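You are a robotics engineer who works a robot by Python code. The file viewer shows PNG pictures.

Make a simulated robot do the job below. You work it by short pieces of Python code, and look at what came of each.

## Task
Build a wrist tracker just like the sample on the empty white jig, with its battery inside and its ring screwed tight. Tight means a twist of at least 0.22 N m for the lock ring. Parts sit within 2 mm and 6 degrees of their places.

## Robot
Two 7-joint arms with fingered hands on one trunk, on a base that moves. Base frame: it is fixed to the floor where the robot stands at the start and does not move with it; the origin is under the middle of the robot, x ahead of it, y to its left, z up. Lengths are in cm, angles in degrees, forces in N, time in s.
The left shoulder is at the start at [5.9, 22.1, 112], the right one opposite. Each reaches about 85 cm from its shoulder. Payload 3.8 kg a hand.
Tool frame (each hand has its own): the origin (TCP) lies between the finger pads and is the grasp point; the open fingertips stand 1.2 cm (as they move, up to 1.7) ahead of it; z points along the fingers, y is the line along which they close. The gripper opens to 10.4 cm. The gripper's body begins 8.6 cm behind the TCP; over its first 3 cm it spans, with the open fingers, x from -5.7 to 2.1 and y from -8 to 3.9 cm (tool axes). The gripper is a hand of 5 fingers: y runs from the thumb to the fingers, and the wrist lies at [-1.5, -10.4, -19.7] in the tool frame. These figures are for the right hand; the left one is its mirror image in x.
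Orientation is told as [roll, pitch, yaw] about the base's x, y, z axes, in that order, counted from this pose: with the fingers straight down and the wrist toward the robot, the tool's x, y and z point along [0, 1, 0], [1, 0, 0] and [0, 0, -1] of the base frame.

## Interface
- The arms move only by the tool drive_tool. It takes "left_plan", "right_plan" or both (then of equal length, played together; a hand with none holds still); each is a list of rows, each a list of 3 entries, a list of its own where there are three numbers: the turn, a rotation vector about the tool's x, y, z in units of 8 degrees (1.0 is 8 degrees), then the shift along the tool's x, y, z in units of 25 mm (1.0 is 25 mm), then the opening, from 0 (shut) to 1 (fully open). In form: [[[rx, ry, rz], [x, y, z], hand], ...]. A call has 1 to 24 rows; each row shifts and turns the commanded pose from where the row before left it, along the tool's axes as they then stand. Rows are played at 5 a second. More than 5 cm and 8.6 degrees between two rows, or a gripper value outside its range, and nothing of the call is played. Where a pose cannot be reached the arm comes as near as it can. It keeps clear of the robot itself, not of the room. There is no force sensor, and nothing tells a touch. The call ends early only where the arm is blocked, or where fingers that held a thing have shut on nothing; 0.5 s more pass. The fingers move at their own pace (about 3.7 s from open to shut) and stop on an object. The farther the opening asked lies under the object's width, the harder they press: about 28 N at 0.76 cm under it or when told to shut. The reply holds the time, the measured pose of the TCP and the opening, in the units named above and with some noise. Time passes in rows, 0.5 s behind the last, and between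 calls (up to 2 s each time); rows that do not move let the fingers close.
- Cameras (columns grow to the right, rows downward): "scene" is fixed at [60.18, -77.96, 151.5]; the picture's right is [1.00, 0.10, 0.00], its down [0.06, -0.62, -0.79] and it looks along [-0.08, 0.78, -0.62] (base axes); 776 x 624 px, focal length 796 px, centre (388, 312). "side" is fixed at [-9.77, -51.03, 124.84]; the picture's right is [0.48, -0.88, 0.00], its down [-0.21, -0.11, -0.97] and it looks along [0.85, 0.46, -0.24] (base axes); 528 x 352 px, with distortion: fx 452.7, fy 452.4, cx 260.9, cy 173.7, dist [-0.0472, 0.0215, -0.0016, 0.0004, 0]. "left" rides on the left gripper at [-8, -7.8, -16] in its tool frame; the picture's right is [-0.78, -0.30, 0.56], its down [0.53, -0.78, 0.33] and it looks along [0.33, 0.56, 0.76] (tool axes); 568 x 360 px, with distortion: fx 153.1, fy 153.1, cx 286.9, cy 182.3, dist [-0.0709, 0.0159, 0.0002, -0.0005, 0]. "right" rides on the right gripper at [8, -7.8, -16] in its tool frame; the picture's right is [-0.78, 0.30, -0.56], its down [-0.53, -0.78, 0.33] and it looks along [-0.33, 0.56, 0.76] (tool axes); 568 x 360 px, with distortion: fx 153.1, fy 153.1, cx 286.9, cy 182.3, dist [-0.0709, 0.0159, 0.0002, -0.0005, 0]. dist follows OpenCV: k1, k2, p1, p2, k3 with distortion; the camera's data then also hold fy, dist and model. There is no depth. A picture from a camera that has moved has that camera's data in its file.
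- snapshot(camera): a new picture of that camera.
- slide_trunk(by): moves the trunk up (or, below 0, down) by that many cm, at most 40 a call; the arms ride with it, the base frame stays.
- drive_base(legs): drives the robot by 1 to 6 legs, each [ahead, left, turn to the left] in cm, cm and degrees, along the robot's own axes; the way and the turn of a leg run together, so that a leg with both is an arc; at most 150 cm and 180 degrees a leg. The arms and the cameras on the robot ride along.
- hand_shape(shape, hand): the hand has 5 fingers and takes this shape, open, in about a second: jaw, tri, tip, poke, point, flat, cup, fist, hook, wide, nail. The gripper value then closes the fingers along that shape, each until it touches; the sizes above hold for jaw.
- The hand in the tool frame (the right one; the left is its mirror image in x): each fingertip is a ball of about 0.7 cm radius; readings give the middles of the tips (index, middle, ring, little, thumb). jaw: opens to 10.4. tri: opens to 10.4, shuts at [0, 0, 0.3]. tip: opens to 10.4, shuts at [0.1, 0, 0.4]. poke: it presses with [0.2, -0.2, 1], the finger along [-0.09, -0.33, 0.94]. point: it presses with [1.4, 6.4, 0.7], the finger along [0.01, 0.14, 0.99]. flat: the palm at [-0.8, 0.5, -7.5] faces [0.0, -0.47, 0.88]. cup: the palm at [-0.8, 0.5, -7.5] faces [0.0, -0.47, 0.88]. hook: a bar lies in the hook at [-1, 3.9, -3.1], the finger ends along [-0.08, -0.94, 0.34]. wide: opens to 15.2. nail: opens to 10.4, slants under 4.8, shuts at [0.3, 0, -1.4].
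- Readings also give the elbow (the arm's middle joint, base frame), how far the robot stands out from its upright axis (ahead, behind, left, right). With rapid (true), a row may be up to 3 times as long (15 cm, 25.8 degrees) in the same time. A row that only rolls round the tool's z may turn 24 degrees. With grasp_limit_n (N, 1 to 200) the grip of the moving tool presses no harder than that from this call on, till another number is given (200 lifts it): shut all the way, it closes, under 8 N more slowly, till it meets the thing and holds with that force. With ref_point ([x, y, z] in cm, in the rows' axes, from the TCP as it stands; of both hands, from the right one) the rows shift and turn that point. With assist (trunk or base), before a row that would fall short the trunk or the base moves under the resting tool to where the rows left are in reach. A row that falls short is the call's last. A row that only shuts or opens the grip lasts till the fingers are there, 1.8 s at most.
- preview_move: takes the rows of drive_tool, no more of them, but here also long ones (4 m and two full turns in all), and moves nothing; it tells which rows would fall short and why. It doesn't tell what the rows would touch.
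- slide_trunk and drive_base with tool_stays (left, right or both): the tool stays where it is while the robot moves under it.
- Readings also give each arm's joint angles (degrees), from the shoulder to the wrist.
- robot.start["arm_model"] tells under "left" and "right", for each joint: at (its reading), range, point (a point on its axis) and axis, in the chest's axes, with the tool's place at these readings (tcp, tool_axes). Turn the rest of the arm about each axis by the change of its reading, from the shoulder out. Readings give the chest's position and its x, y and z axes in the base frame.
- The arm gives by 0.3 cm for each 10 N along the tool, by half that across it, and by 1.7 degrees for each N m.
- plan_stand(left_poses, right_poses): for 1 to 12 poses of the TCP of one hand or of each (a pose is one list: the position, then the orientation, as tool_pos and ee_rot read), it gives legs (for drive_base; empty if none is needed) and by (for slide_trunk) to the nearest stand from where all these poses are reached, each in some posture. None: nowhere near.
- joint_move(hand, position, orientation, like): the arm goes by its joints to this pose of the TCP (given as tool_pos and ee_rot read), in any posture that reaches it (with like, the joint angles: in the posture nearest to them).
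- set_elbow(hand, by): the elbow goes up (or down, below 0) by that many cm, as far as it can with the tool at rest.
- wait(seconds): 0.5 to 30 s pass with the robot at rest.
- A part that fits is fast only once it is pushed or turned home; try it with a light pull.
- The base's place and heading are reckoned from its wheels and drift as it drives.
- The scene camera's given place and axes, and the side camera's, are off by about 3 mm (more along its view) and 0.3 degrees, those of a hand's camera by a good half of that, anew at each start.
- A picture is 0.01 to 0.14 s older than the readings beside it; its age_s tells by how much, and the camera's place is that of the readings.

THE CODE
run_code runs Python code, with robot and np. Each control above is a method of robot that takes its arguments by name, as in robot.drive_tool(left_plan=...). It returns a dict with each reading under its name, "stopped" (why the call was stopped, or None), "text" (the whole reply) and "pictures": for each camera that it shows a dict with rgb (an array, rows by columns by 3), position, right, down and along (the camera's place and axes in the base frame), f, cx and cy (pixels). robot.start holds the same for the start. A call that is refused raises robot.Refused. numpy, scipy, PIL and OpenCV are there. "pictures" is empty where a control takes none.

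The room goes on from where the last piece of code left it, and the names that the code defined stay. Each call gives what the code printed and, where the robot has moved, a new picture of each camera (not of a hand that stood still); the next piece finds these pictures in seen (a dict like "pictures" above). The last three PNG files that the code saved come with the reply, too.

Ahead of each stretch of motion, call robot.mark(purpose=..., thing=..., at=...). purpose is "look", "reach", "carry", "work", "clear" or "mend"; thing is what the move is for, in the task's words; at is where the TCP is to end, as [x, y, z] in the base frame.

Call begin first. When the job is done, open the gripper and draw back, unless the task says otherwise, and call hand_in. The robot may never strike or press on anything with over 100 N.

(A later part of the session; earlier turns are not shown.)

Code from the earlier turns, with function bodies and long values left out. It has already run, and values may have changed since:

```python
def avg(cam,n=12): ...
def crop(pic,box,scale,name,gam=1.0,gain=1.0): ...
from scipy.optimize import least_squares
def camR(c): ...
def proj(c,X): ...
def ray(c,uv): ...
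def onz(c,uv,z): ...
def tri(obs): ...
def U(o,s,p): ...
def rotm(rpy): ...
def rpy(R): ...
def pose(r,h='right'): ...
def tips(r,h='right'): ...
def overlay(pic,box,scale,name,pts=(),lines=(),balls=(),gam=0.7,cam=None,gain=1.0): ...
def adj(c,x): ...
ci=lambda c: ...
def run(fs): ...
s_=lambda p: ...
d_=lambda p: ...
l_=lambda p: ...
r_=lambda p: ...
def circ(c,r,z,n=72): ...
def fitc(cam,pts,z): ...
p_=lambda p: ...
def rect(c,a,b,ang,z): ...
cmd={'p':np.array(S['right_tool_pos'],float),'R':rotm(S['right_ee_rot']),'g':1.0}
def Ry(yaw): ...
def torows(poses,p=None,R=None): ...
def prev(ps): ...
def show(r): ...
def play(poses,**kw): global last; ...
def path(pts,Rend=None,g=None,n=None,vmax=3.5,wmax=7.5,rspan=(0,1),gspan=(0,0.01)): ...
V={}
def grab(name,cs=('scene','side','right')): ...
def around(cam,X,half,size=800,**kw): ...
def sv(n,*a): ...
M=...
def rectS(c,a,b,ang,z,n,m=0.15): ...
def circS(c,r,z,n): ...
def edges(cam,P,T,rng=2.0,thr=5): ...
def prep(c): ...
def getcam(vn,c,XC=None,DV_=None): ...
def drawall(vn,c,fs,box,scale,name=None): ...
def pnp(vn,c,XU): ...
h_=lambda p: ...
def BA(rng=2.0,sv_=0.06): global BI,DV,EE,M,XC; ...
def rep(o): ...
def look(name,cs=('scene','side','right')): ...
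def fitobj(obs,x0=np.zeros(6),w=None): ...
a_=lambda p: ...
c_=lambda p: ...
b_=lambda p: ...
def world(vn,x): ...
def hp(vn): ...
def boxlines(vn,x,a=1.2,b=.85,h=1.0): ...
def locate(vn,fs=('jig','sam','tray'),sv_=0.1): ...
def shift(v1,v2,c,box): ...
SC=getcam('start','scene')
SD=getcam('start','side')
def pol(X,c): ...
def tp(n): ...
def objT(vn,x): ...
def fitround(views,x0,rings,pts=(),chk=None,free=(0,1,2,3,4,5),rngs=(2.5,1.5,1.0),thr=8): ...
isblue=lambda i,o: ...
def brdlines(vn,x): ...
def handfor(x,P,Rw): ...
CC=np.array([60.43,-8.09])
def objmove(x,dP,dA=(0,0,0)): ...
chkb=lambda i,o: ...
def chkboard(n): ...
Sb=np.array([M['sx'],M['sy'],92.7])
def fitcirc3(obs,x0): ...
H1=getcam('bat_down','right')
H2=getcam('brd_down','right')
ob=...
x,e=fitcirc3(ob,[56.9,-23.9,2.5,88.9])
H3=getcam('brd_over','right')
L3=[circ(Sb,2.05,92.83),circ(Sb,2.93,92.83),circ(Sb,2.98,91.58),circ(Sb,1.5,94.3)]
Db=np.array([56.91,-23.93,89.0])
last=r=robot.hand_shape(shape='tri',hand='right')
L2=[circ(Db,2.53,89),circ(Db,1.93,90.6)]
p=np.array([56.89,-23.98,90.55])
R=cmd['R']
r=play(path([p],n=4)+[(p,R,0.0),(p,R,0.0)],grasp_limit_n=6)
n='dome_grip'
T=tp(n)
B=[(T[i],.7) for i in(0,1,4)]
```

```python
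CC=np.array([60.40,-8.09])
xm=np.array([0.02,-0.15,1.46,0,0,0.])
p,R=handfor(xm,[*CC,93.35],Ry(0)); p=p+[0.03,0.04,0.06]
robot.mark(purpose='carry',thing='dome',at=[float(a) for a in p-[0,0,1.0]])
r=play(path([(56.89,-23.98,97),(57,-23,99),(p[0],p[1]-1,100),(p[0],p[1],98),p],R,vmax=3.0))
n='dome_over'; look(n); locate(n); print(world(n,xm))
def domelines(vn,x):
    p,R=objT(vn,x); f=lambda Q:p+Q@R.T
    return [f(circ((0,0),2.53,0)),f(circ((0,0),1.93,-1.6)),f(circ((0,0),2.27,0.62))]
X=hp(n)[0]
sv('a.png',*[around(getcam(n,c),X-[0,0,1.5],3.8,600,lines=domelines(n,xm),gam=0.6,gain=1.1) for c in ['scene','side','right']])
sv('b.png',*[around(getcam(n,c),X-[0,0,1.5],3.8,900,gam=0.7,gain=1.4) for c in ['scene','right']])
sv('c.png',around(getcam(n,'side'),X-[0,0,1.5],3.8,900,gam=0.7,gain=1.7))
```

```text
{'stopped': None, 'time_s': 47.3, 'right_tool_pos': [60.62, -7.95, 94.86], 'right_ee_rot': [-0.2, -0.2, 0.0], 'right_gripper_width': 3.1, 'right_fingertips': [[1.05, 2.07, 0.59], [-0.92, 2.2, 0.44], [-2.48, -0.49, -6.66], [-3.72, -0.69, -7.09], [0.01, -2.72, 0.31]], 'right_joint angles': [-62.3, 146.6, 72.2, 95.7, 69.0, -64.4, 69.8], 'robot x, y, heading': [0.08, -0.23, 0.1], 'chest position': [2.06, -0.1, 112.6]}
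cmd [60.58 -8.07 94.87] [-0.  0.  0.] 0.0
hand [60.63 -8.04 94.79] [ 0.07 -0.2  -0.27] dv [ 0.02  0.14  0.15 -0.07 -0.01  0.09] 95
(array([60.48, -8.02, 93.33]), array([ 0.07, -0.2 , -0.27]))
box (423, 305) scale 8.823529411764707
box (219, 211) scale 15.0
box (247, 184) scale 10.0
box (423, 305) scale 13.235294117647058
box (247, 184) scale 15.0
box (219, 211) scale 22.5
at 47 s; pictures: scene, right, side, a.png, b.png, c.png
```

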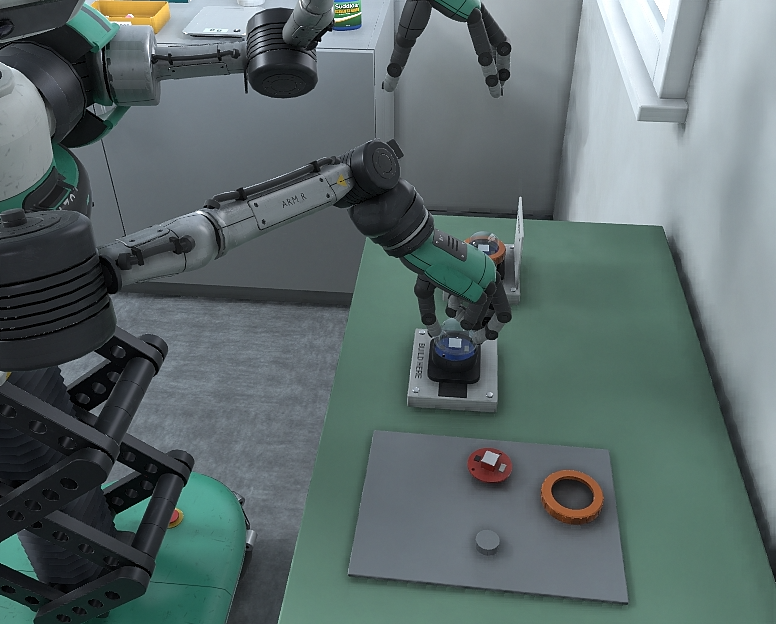

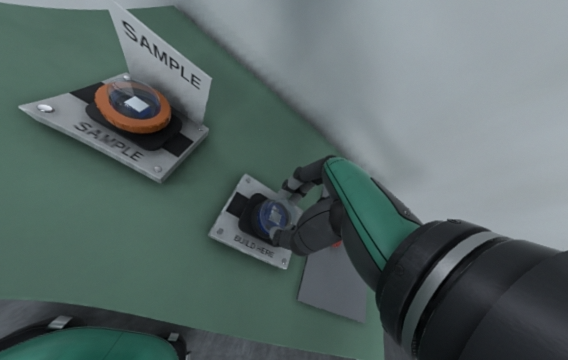

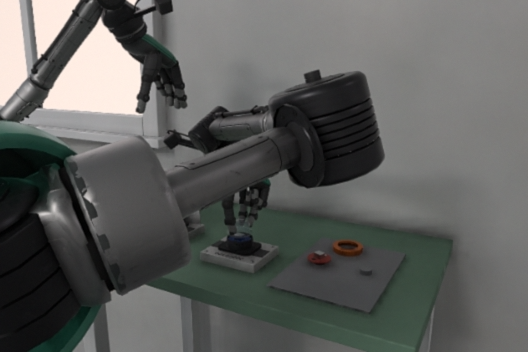

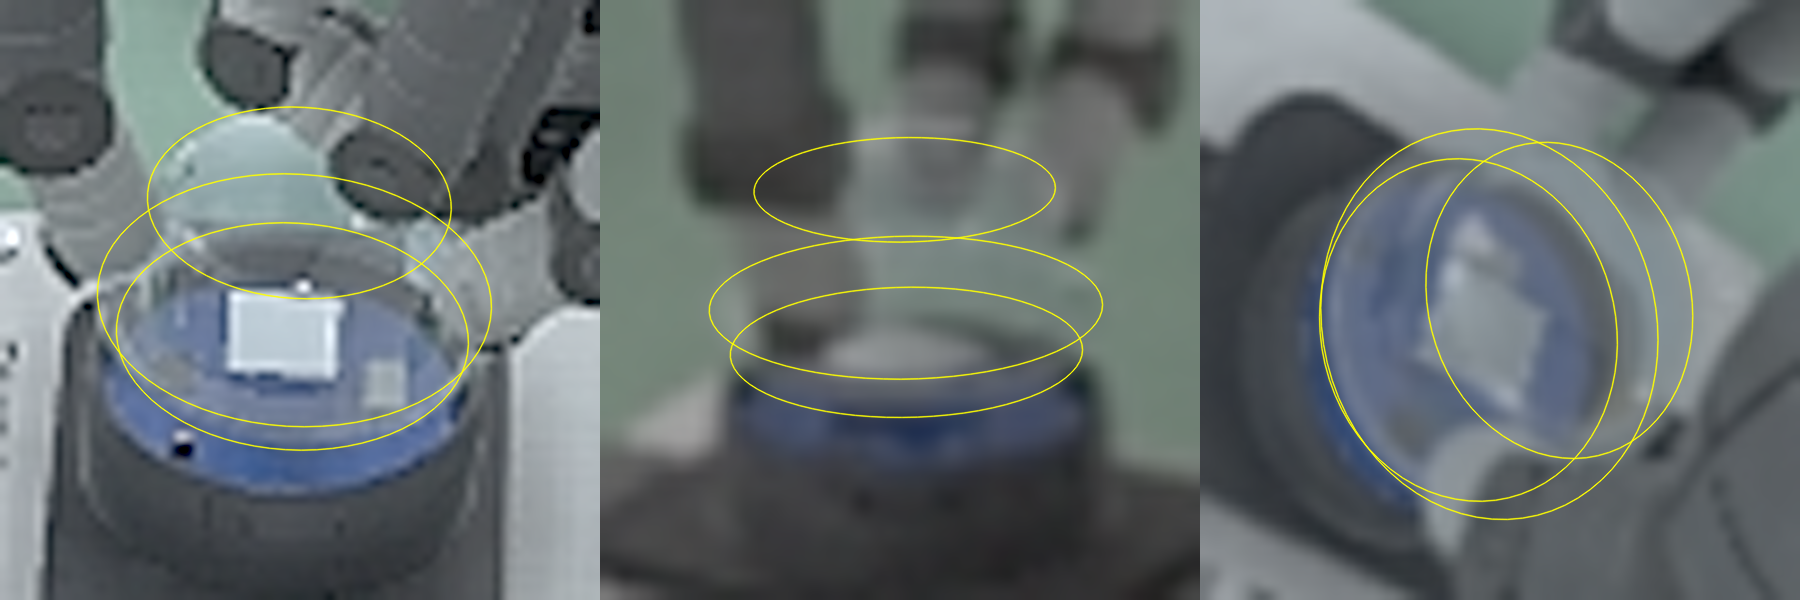

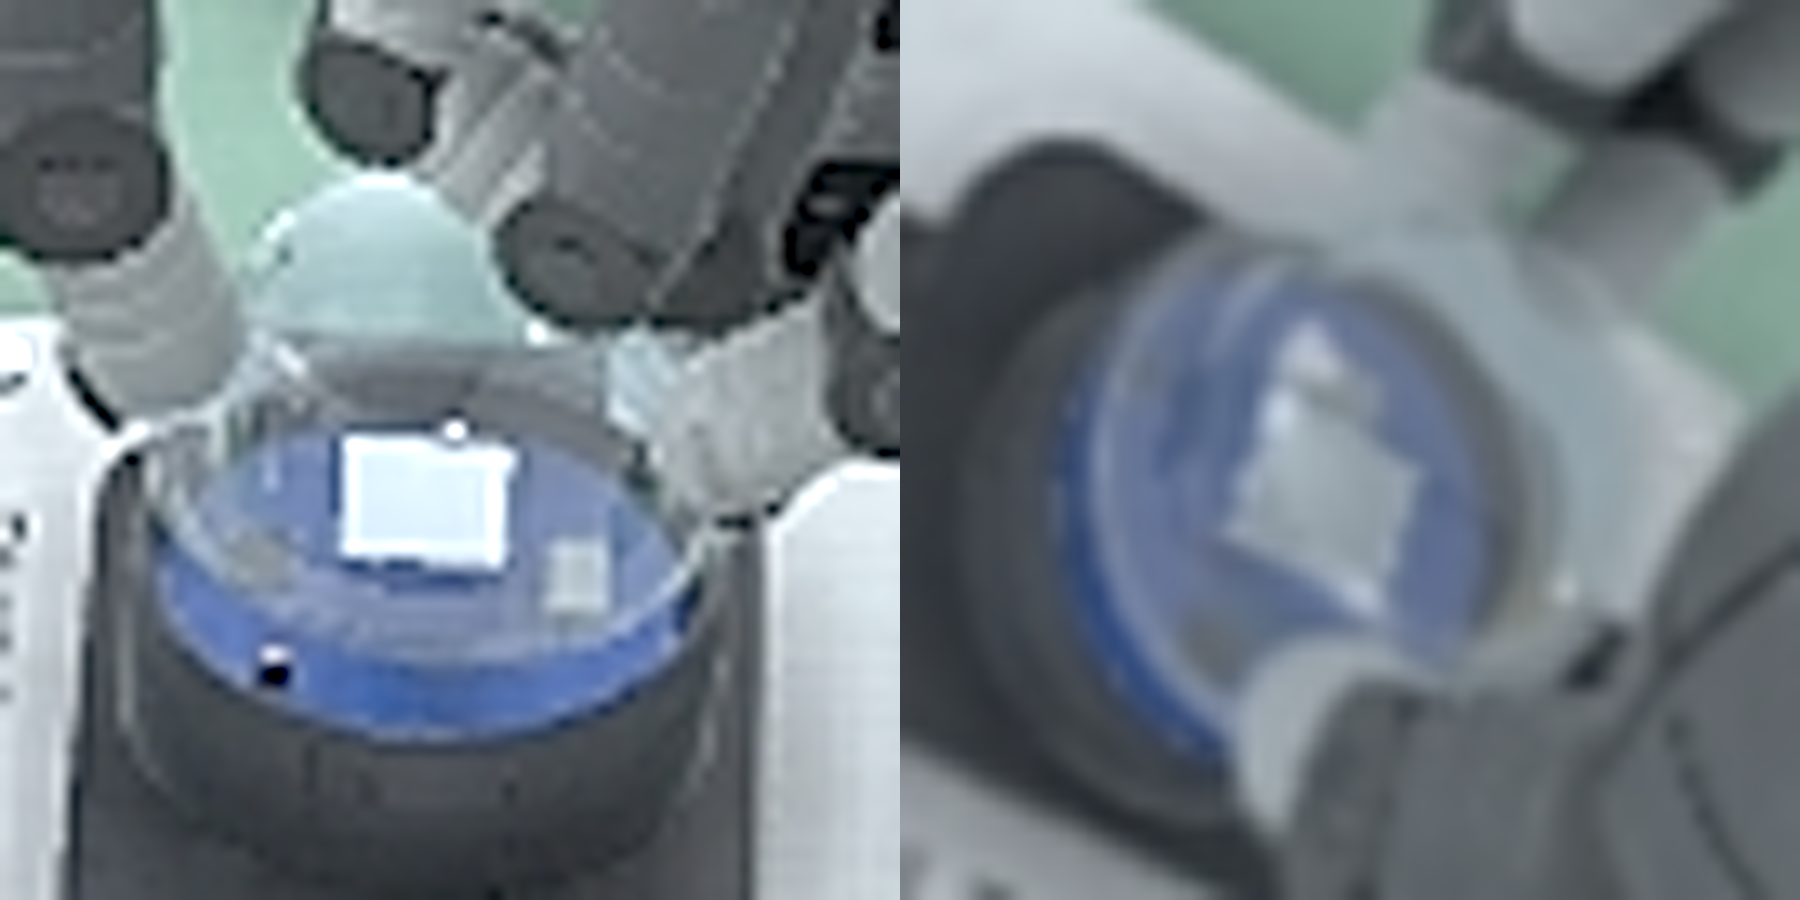

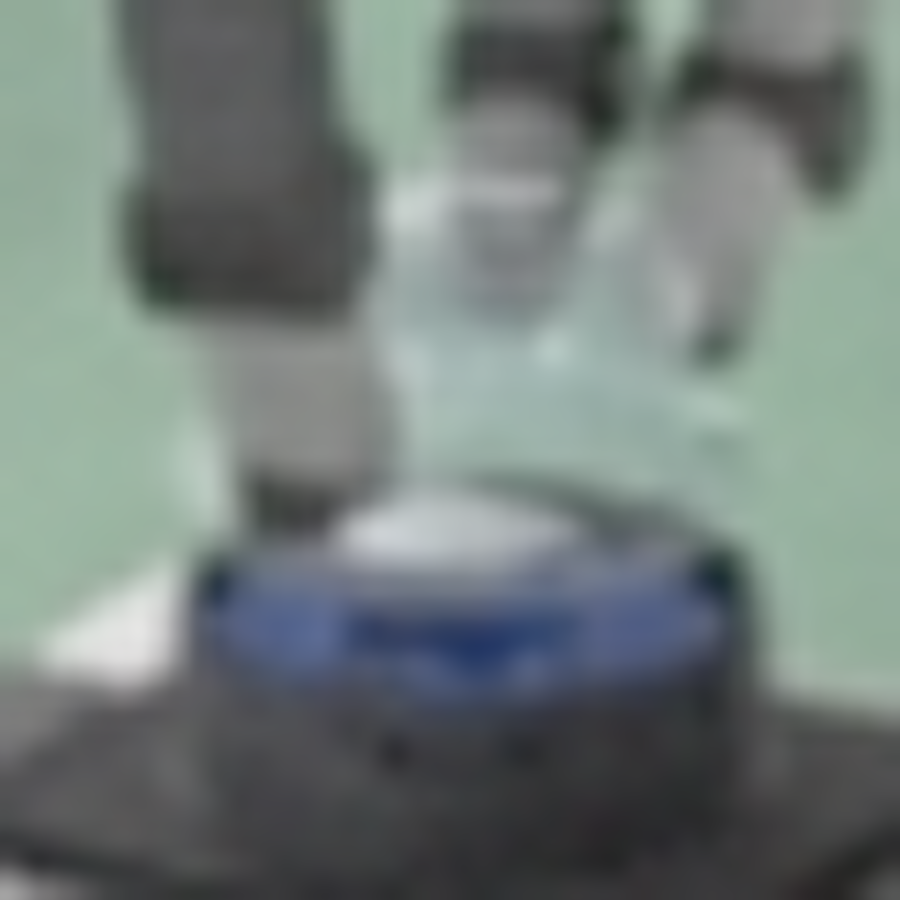

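```python
def diffcam(n,ref,c,box,gain=3.):
    a=V[n][c]['f32']; b=V[ref][c]['f32']; x0,y0,x1,y1=box
    k=np.median((a[y0:y1,x0:x1]/(b[y0:y1,x0:x1]+1e-3)).reshape(-1,3),0)
    q=dict(getcam(n,c)); d=(a-b*k)[...,:2].mean(2); q['f32']=np.repeat(np.clip(90+gain*d,0,255)[...,None],3,2); return q
n='dome_over'
q1=diffcam(n,'dome_hover','scene',(425,365,485,400)); q2=diffcam(n,'brd_rel','side',(205,245,270,270),4)
sv('a.png',around(q1,X-[0,0,1.5],3.8,900,gam=1),around(q2,X-[0,0,1.5],3.8,900,gam=1))
sv('b.png',around(q1,X-[0,0,1.5],3.8,900,gam=1,lines=domelines(n,xm)),around(q2,X-[0,0,1.5],3.8,900,gam=1,lines=domelines(n,xm)))
T=np.array(last['right_fingertips'])[[0,1,4]]
s=least_squares(lambda x:np.linalg.norm(T[:,:2]-x[:2],axis=1)-x[2]-[0,0,0.06],[0,0,2.5]); print(s.x)
```

```text
box (423, 305) scale 13.235294117647058
box (219, 211) scale 22.5
box (423, 305) scale 13.235294117647058
box (219, 211) scale 22.5
[-0.09 -0.16  2.5 ]
at 47 s; pictures: a.png, b.png
```

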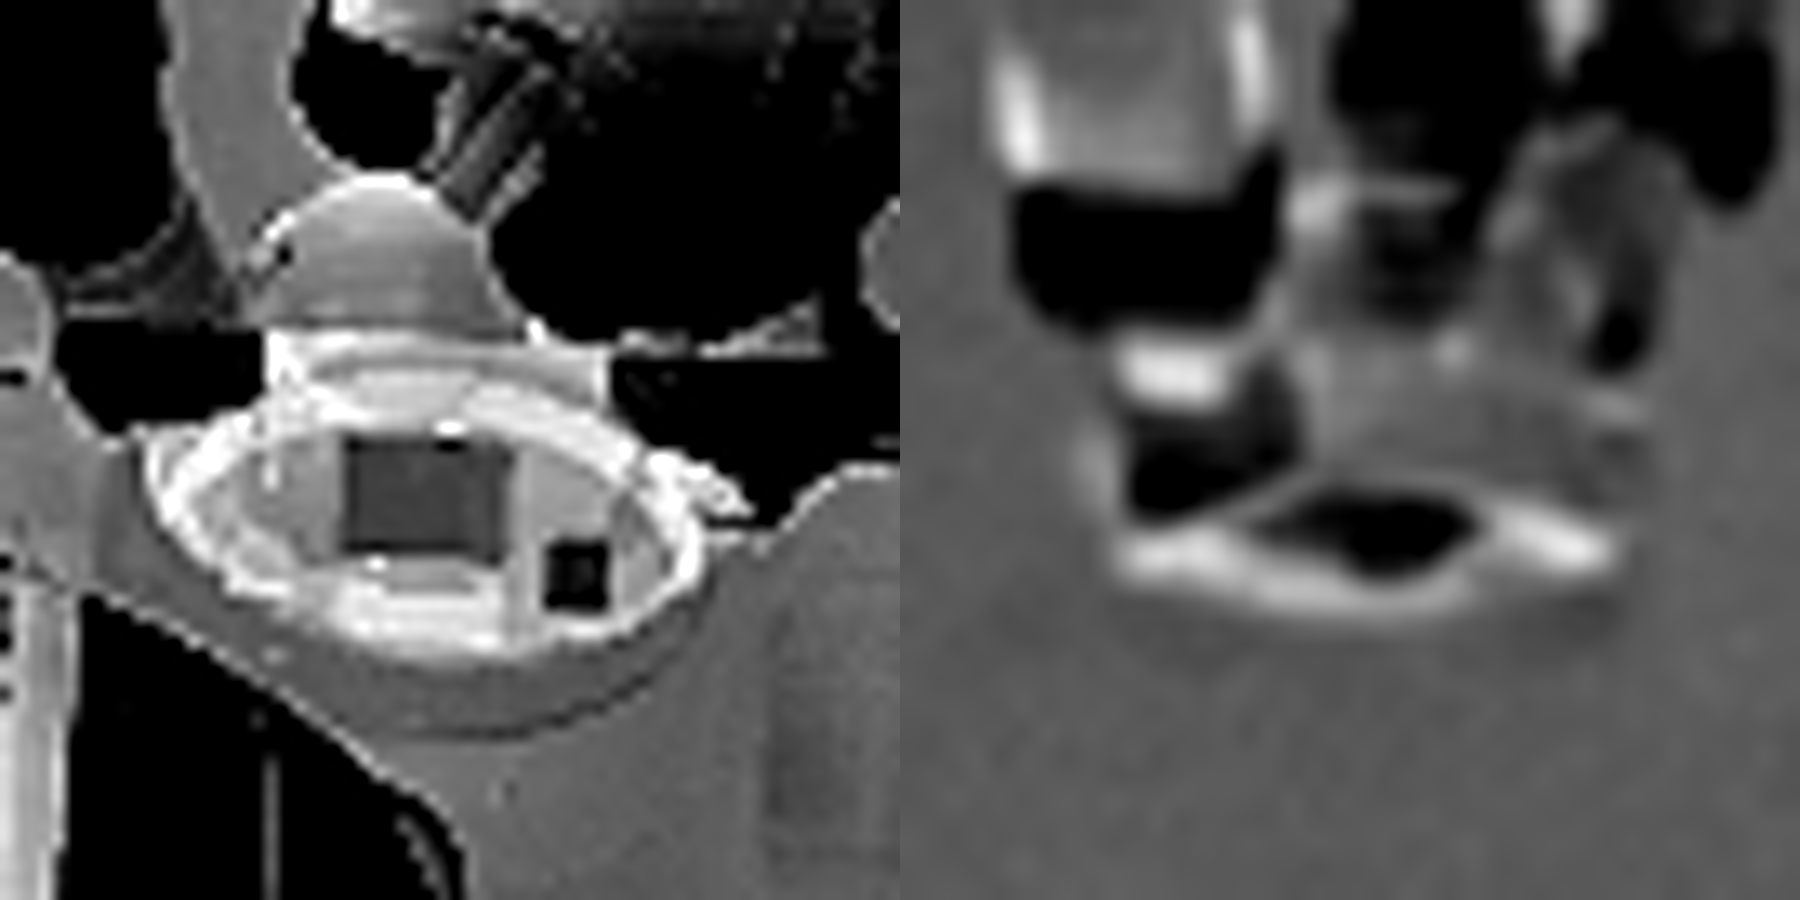

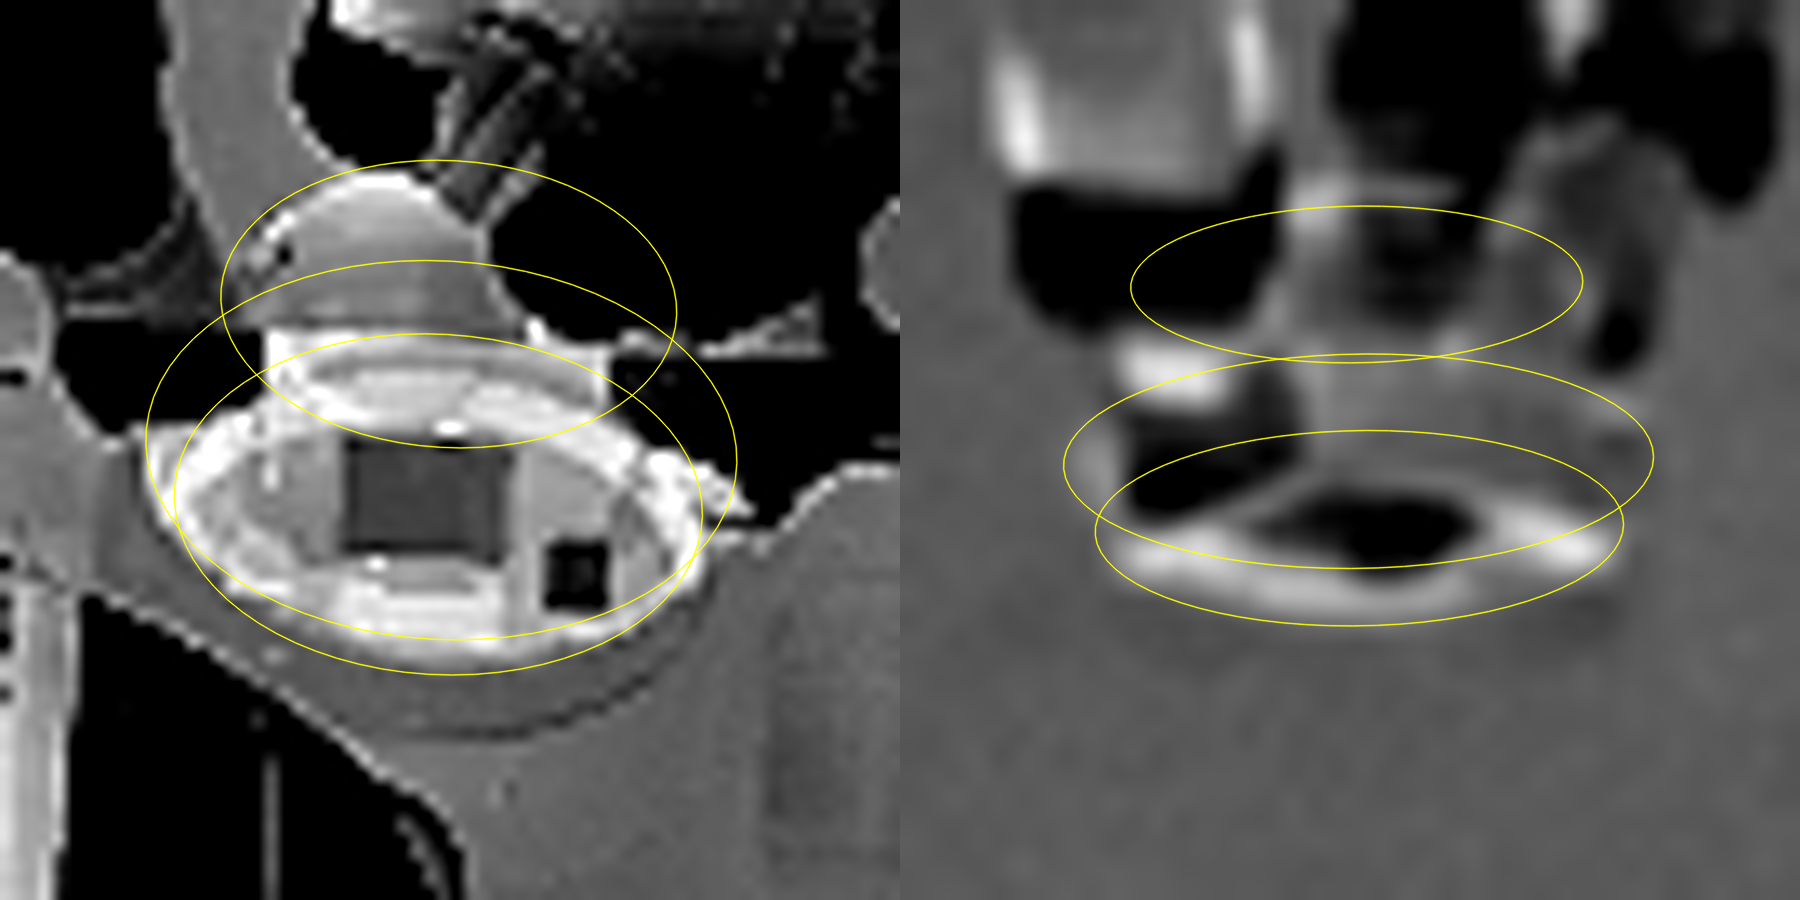

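```python
p0=cmd['p']+[-0.06,-0.01,0]; R=cmd['R']
r=play([(p0-[0,0,d],R,0) for d in (0.15,0.4,0.65,0.85,1.05,1.2)])
n='dome_in'; look(n); locate(n); print(world(n,xm))
X=np.array([*CC,93.]); L=[circ(CC,2.53,92.37),circ(CC,1.5,94.3)]
sv('a.png',*[around(getcam(n,c),X,3.8,600,lines=L,gam=0.6,gain=1.1) for c in ['scene','side','right']])
sv('b.png',*[around(getcam(n,c),X,3.8,600,gam=0.7,gain=1.4) for c in ['scene','side','right']])
```

```text
{'stopped': None, 'time_s': 48.7, 'right_tool_pos': [60.48, -8.14, 93.86], 'right_ee_rot': [-0.1, -0.3, 0.0], 'right_gripper_width': 3.16, 'right_fingertips': [[1.05, 2.07, 0.59], [-0.92, 2.2, 0.44], [-2.62, -0.35, -6.56], [-3.72, -0.69, -7.09], [0.01, -2.72, 0.31]], 'right_joint angles': [-62.9, 146.6, 71.4, 96.0, 67.9, -63.6, 70.8], 'robot x, y, heading': [0.08, -0.23, 0.1], 'chest position': [2.02, -0.11, 112.6]}
cmd [60.52 -8.08 93.67] [-0.  0.  0.] 0
hand [60.51 -8.06 93.8 ] [ 0.12 -0.29 -0.14] dv [ 0.02  0.05  0.01  0.08  0.   -0.08] 93
(array([60.36, -8.04, 92.34]), array([ 0.12, -0.29, -0.14]))
box (421, 307) scale 8.823529411764707
box (219, 213) scale 15.0
box (250, 184) scale 10.0
box (421, 307) scale 8.823529411764707
box (219, 213) scale 15.0
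box (250, 184) scale 10.0
at 49 s; pictures: scene, right, side, a.png, b.png
```

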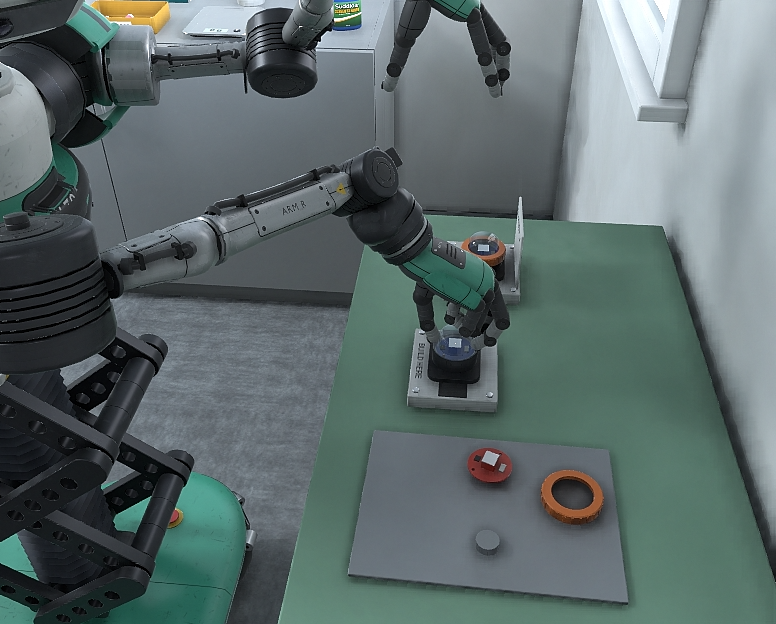

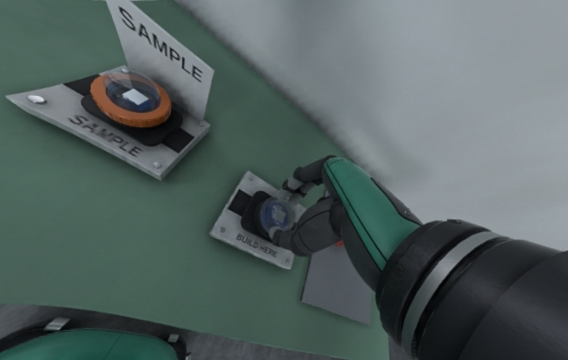

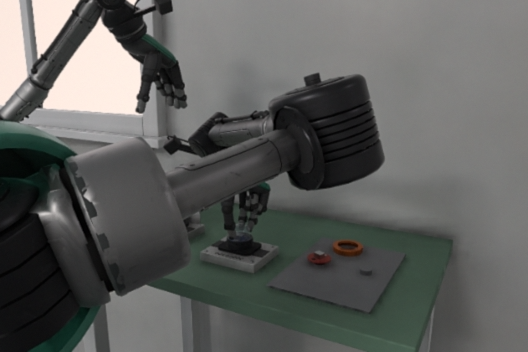

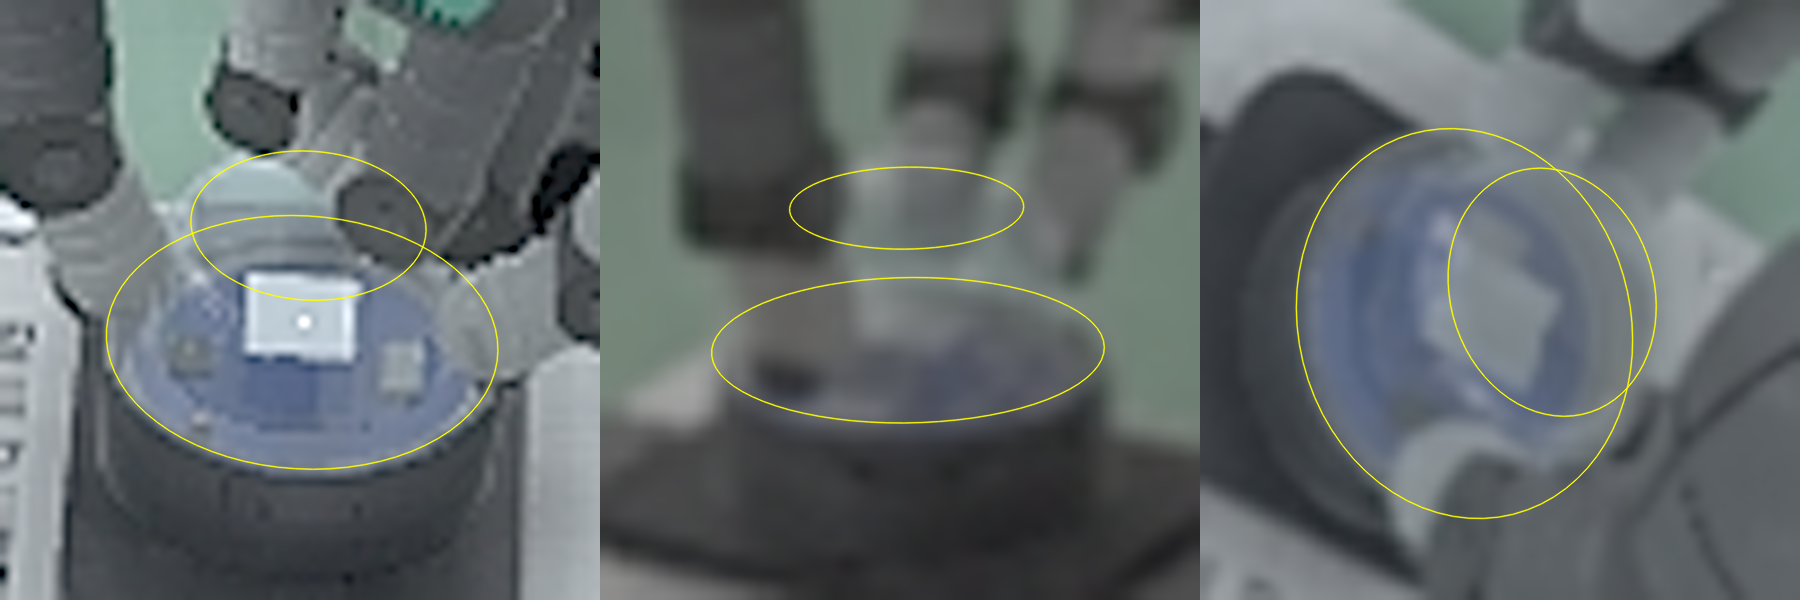

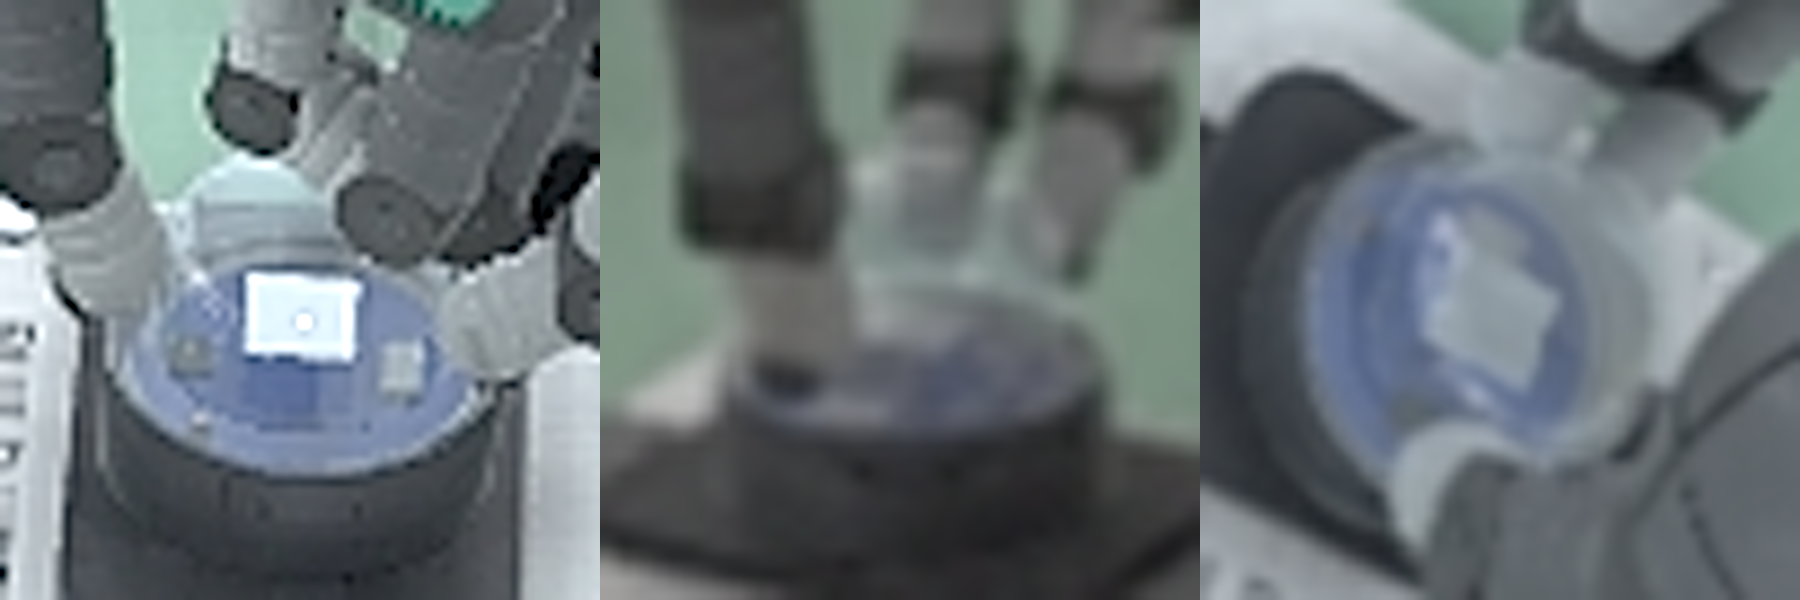

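```python
p0=cmd['p'].copy(); R=cmd['R']
robot.mark(purpose='work',thing='dome',at=[float(a) for a in p0-[0,0,0.15]])
r=play([(p0-[0,0,0.15],R,0)])
look('dome_in2'); print(shift('dome_in','dome_in2','scene',(430,250,470,280)))
robot.mark(purpose='clear',thing='dome',at=[float(a) for a in p0+[0,0,3.2]])
r=play([(p0+[0,0,0.15],R,0),(p0+[0,0,0.15],R,0.5),(p0+[0,0,0.5],R,0.55),(p0+[0,0,1.3],R,0.6),(p0+[0,0,2.4],R,0.66),(p0+[0,0,3.2],R,0.72)])
Rb=np.array([M['rx'],M['ry'],M['rz']])
robot.mark(purpose='reach',thing='lock ring',at=[72.65,-26.0,89.72])
r=play(path([(61.5,-10,99.5),(72,-25,99),(72.65,-26.0,92.6)],Ry(20),g=0.72))
n='ring_hover'; look(n); locate(n,['jig','tray','red','ringi','ringo'])
T=tp(n); B=[(T[i],.7) for i in(0,1,4)]; print(T[[0,1,4]])
L2=[circ(Rb,2.05,89.67),circ(Rb,2.93,89.67)]
sv('a.png',*[around(getcam(n,c),Rb+[0,0,1.5],6,600,lines=L2,balls=B,gam=0.7,gain=1.2) for c in ['scene','side','right']])
sv('b.png',*[around(getcam(n,c),X,3.8,600,lines=L,gam=0.7,gain=1.4) for c in ['scene','side','right']])
sv('c.png',*[around(getcam(n,c),X,3.8,600,gam=0.7,gain=1.4) for c in ['scene','side','right']])
```

```text
{'stopped': None, 'time_s': 49.1, 'right_tool_pos': [60.49, -8.14, 93.81], 'right_ee_rot': [0.1, -0.4, -0.1], 'right_gripper_width': 3.17, 'right_fingertips': [[0.9, 2.12, 0.37], [-0.92, 2.2, 0.44], [-2.62, -0.35, -6.56], [-3.72, -0.69, -7.09], [0.01, -2.72, 0.31]], 'right_joint angles': [-63.0, 146.6, 71.3, 96.1, 67.7, -63.4, 70.9], 'robot x, y, heading': [0.08, -0.23, 0.1], 'chest position': [1.84, 0.01, 112.68]}
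cmd [60.52 -8.08 93.52] [-0.  0.  0.] 0
[-0.11  0.41]
{'stopped': None, 'time_s': 51.7, 'right_tool_pos': [60.62, -8.08, 96.82], 'right_ee_rot': [0.0, -0.1, -0.1], 'right_gripper_width': 7.47, 'right_fingertips': [[0.88, 4.44, 0.47], [-0.86, 4.49, 0.44], [-2.48, -0.71, -5.5], [-3.63, -0.8, -6.26], [0.06, -4.42, 0.28]], 'right_joint angles': [-60.0, 146.6, 72.5, 95.5, 71.5, -65.5, 68.6], 'robot x, y, heading': [0.08, -0.23, 0.1], 'chest position': [2.02, -0.03, 112.65]}
cmd [60.52 -8.08 96.87] [-0.  0.  0.] 0.72
{'stopped': None, 'time_s': 54.4, 'right_tool_pos': [72.65, -26.03, 92.69], 'right_ee_rot': [0.2, 0.3, 19.8], 'right_gripper_width': 7.48, 'right_fingertips': [[0.88, 4.44, 0.47], [-0.91, 4.49, 0.42], [-2.48, -0.71, -5.5], [-3.63, -0.8, -6.26], [0.06, -4.42, 0.28]], 'right_joint angles': [-66.6, 146.0, 61.6, 52.8, 116.6, -44.2, -7.9], 'robot x, y, heading': [0.08, -0.23, 0.1], 'chest position': [1.93, -0.03, 112.61]}
cmd [ 72.65 -26.    92.6 ] [ 0.  0. 20.] 0.72
hand [ 72.54 -25.92  92.61] [ 0.32  0.18 19.73] dv [-0.05  0.1   0.1   0.01  0.01  0.09] 130
[[ 76.42 -23.59  92.14]
 [ 77.07 -25.26  92.18]
 [ 68.36 -27.36  92.35]]
box (511, 419) scale 4.761904761904762
box (317, 207) scale 9.67741935483871
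box (232, 169) scale 6.521739130434782
box (421, 307) scale 8.823529411764707
box (219, 213) scale 15.0
box (0, 57) scale 4.477611940298507
box (421, 307) scale 8.823529411764707
box (219, 213) scale 15.0
box (0, 57) scale 4.477611940298507
at 54 s; pictures: scene, right, side, a.png, b.png, c.png
```

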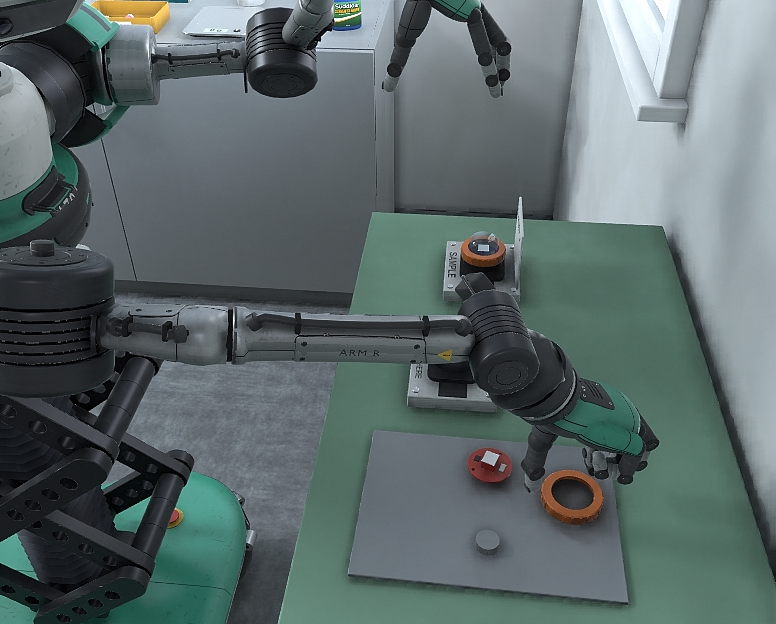

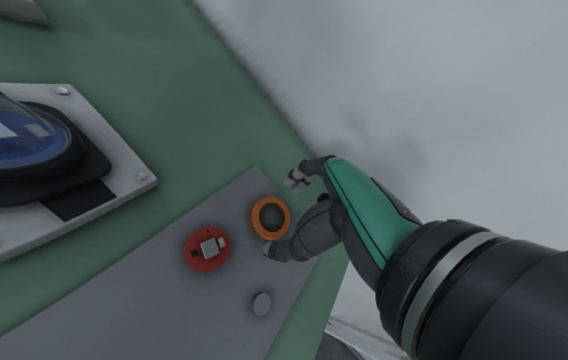

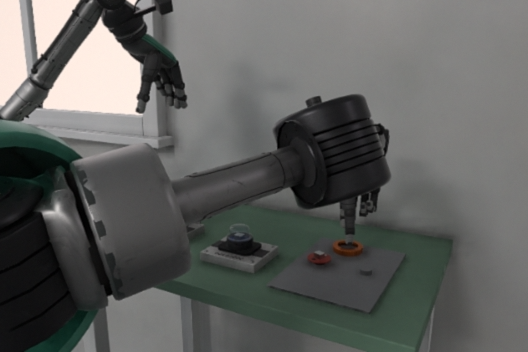

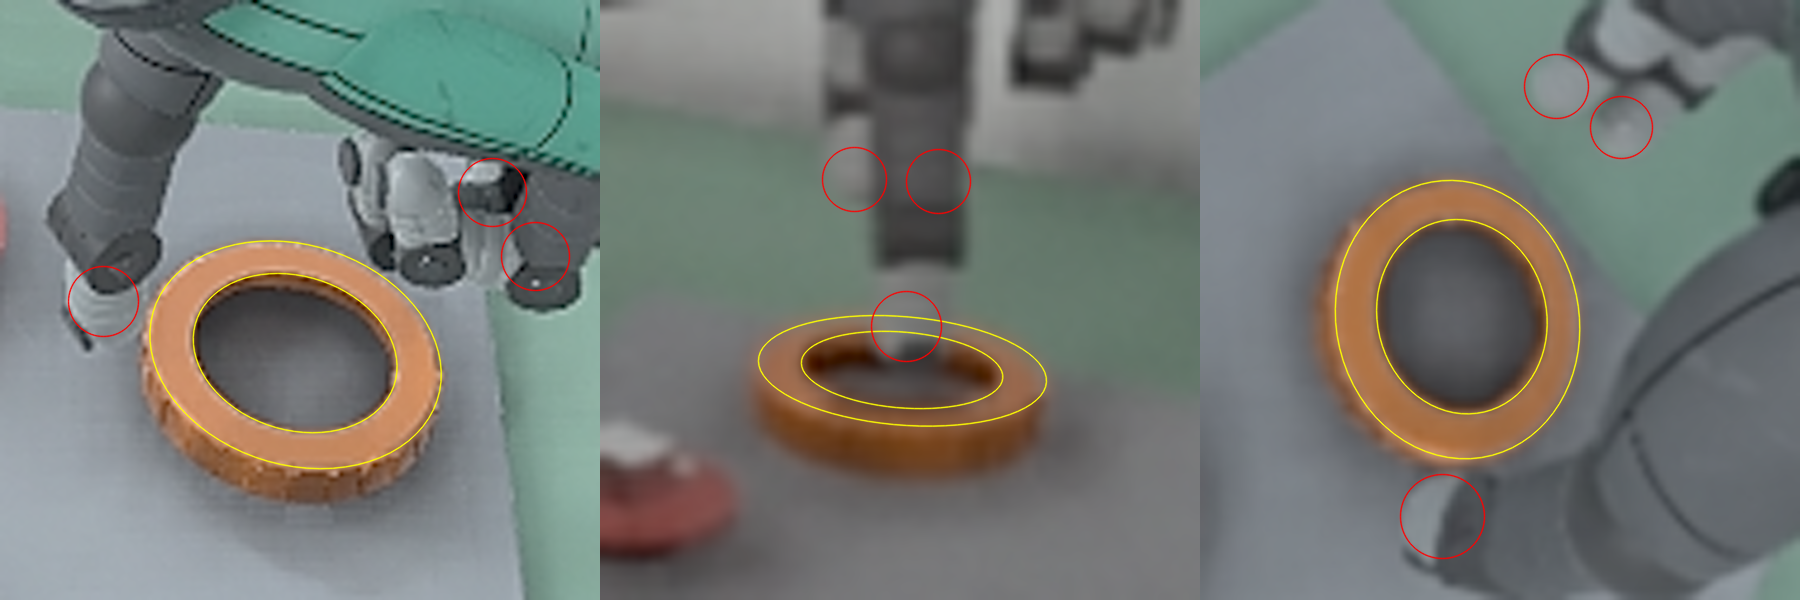

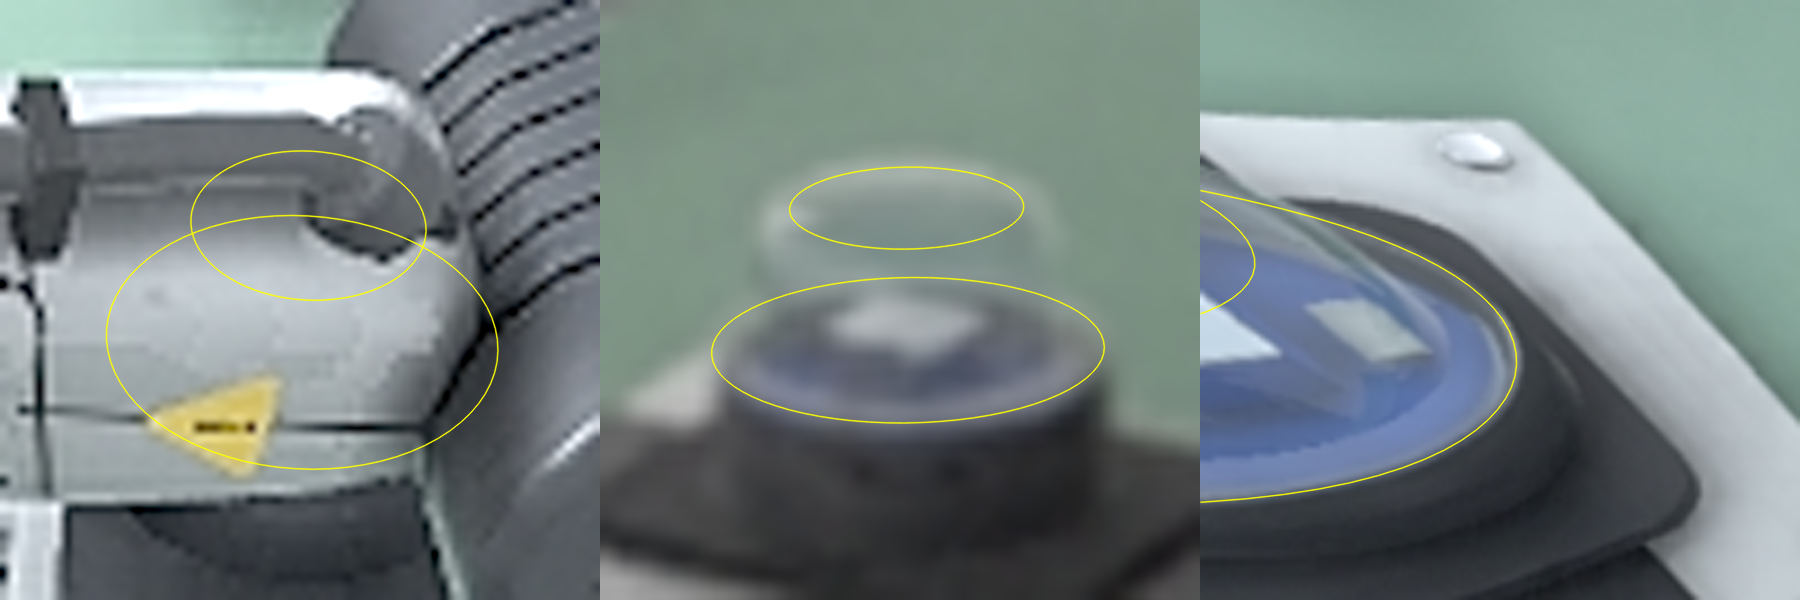

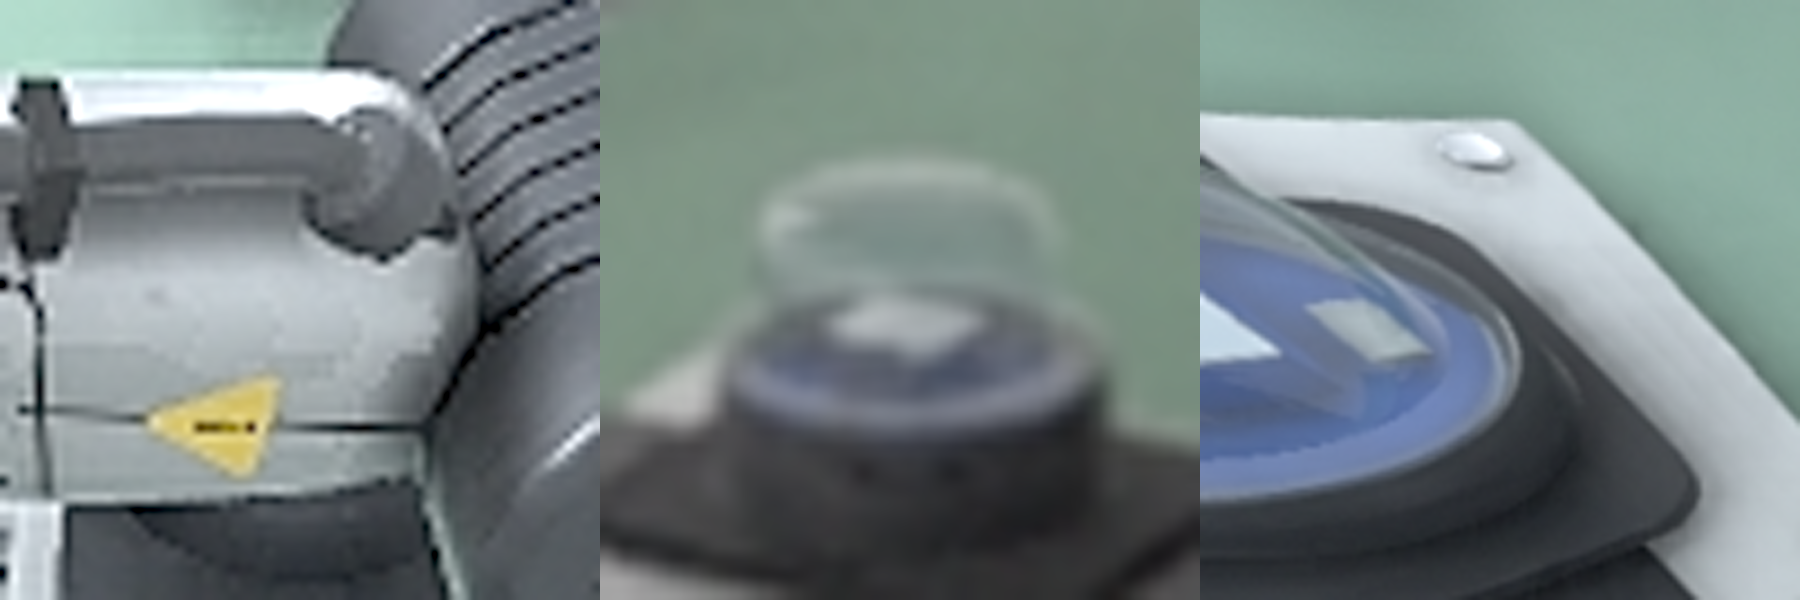

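```python
p=np.array([72.71,-26.07,89.72]); R=cmd['R']
r=play(path([p],n=4)+[(p,R,0.0),(p,R,0.0)],grasp_limit_n=10)
n='ring_grip'; look(n); locate(n,['jig','tray','red'])
T=tp(n); B=[(T[i],.7) for i in(0,1,4)]; print(T[[0,1,4]])
sv('a.png',*[around(getcam(n,c),Rb,5,600,lines=L2,gam=0.7,gain=1.2) for c in ['scene','side','right']])
```

```text
{'stopped': None, 'time_s': 55.4, 'right_tool_pos': [72.55, -25.98, 90.21], 'right_ee_rot': [0.2, -0.2, 20.2], 'right_gripper_width': 7.48, 'right_fingertips': [[0.88, 4.44, 0.47], [-0.91, 4.49, 0.42], [-2.48, -0.71, -5.5], [-3.63, -0.8, -6.26], [0.06, -4.42, 0.28]], 'right_joint angles': [-66.5, 146.6, 55.7, 53.5, 122.2, -39.4, -10.3], 'robot x, y, heading': [0.08, -0.23, 0.1], 'chest position': [1.93, -0.03, 112.63]}
cmd [ 72.71 -26.07  89.72] [ 0.  0. 20.] 0.0
time_s: 55.4
left_tool_pos: [57.57, 7.15, 117.16]
left_ee_rot: [0.0, 0.1, 0.0]
left_gripper_width: 10.35
left_shape: jaw
left_fingertips: [[-0.67, 5.85, 0.33], [1.09, 5.93, 0.35], [2.83, 5.94, 0.02], [4.28, 5.65, -1.99], [0.04, -5.9, 0.17]]
left_joint angles: [96.5, 13.8, -39.6, 84.5, 42.0, -115.3, 41.1]
left_elbow: [35.11, 27.16, 112.73]
right_tool_pos: [72.55, -25.98, 90.21]
right_ee_rot: [0.2, -0.2, 20.2]
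right_gripper_width: 7.48
right_shape: tri
right_fingertips: [[0.88, 4.44, 0.47], [-0.91, 4.49, 0.42], [-2.48, -0.71, -5.5], [-3.63, -0.8, -6.26], [0.06, -4.42, 0.28]]
right_joint angles: [-66.5, 146.6, 55.7, 53.5, 122.2, -39.4, -10.3]
right_elbow: [31.19, -36.2, 116.55]
right hand out of reach, approached as far as the arm can: row 4 (row 4: joint 1, 2 at its end (1 is at the shoulder); short by 0.6 cm and 0.0 degrees)
right joints allow a turn about the tool's z of: [30.0, 0.0]
trunk travel left (down, up): [-20.1, 25.6]
robot x, y, heading: [0.08, -0.23, 0.1]
stands out: [79.9, 31.6, 34.7, 43.3]
chest position: [1.93, -0.03, 112.63]
chest axes: [[0.9852, 0.0, -0.1712], [0.0, 1.0, 0.0001], [0.1712, -0.0001, 0.9852]]
hand [ 72.39 -26.06  90.1 ] [ 0.29 -0.24 20.07] dv [-0.05 -0.05  0.09 -0.    0.02  0.04] 80
[[ 76.26 -23.71  89.66]
 [ 76.92 -25.37  89.7 ]
 [ 68.22 -27.52  89.8 ]]
box (520, 440) scale 5.769230769230769
box (322, 219) scale 11.538461538461538
box (242, 172) scale 7.5
at 55 s; pictures: scene, right, side, a.png
```

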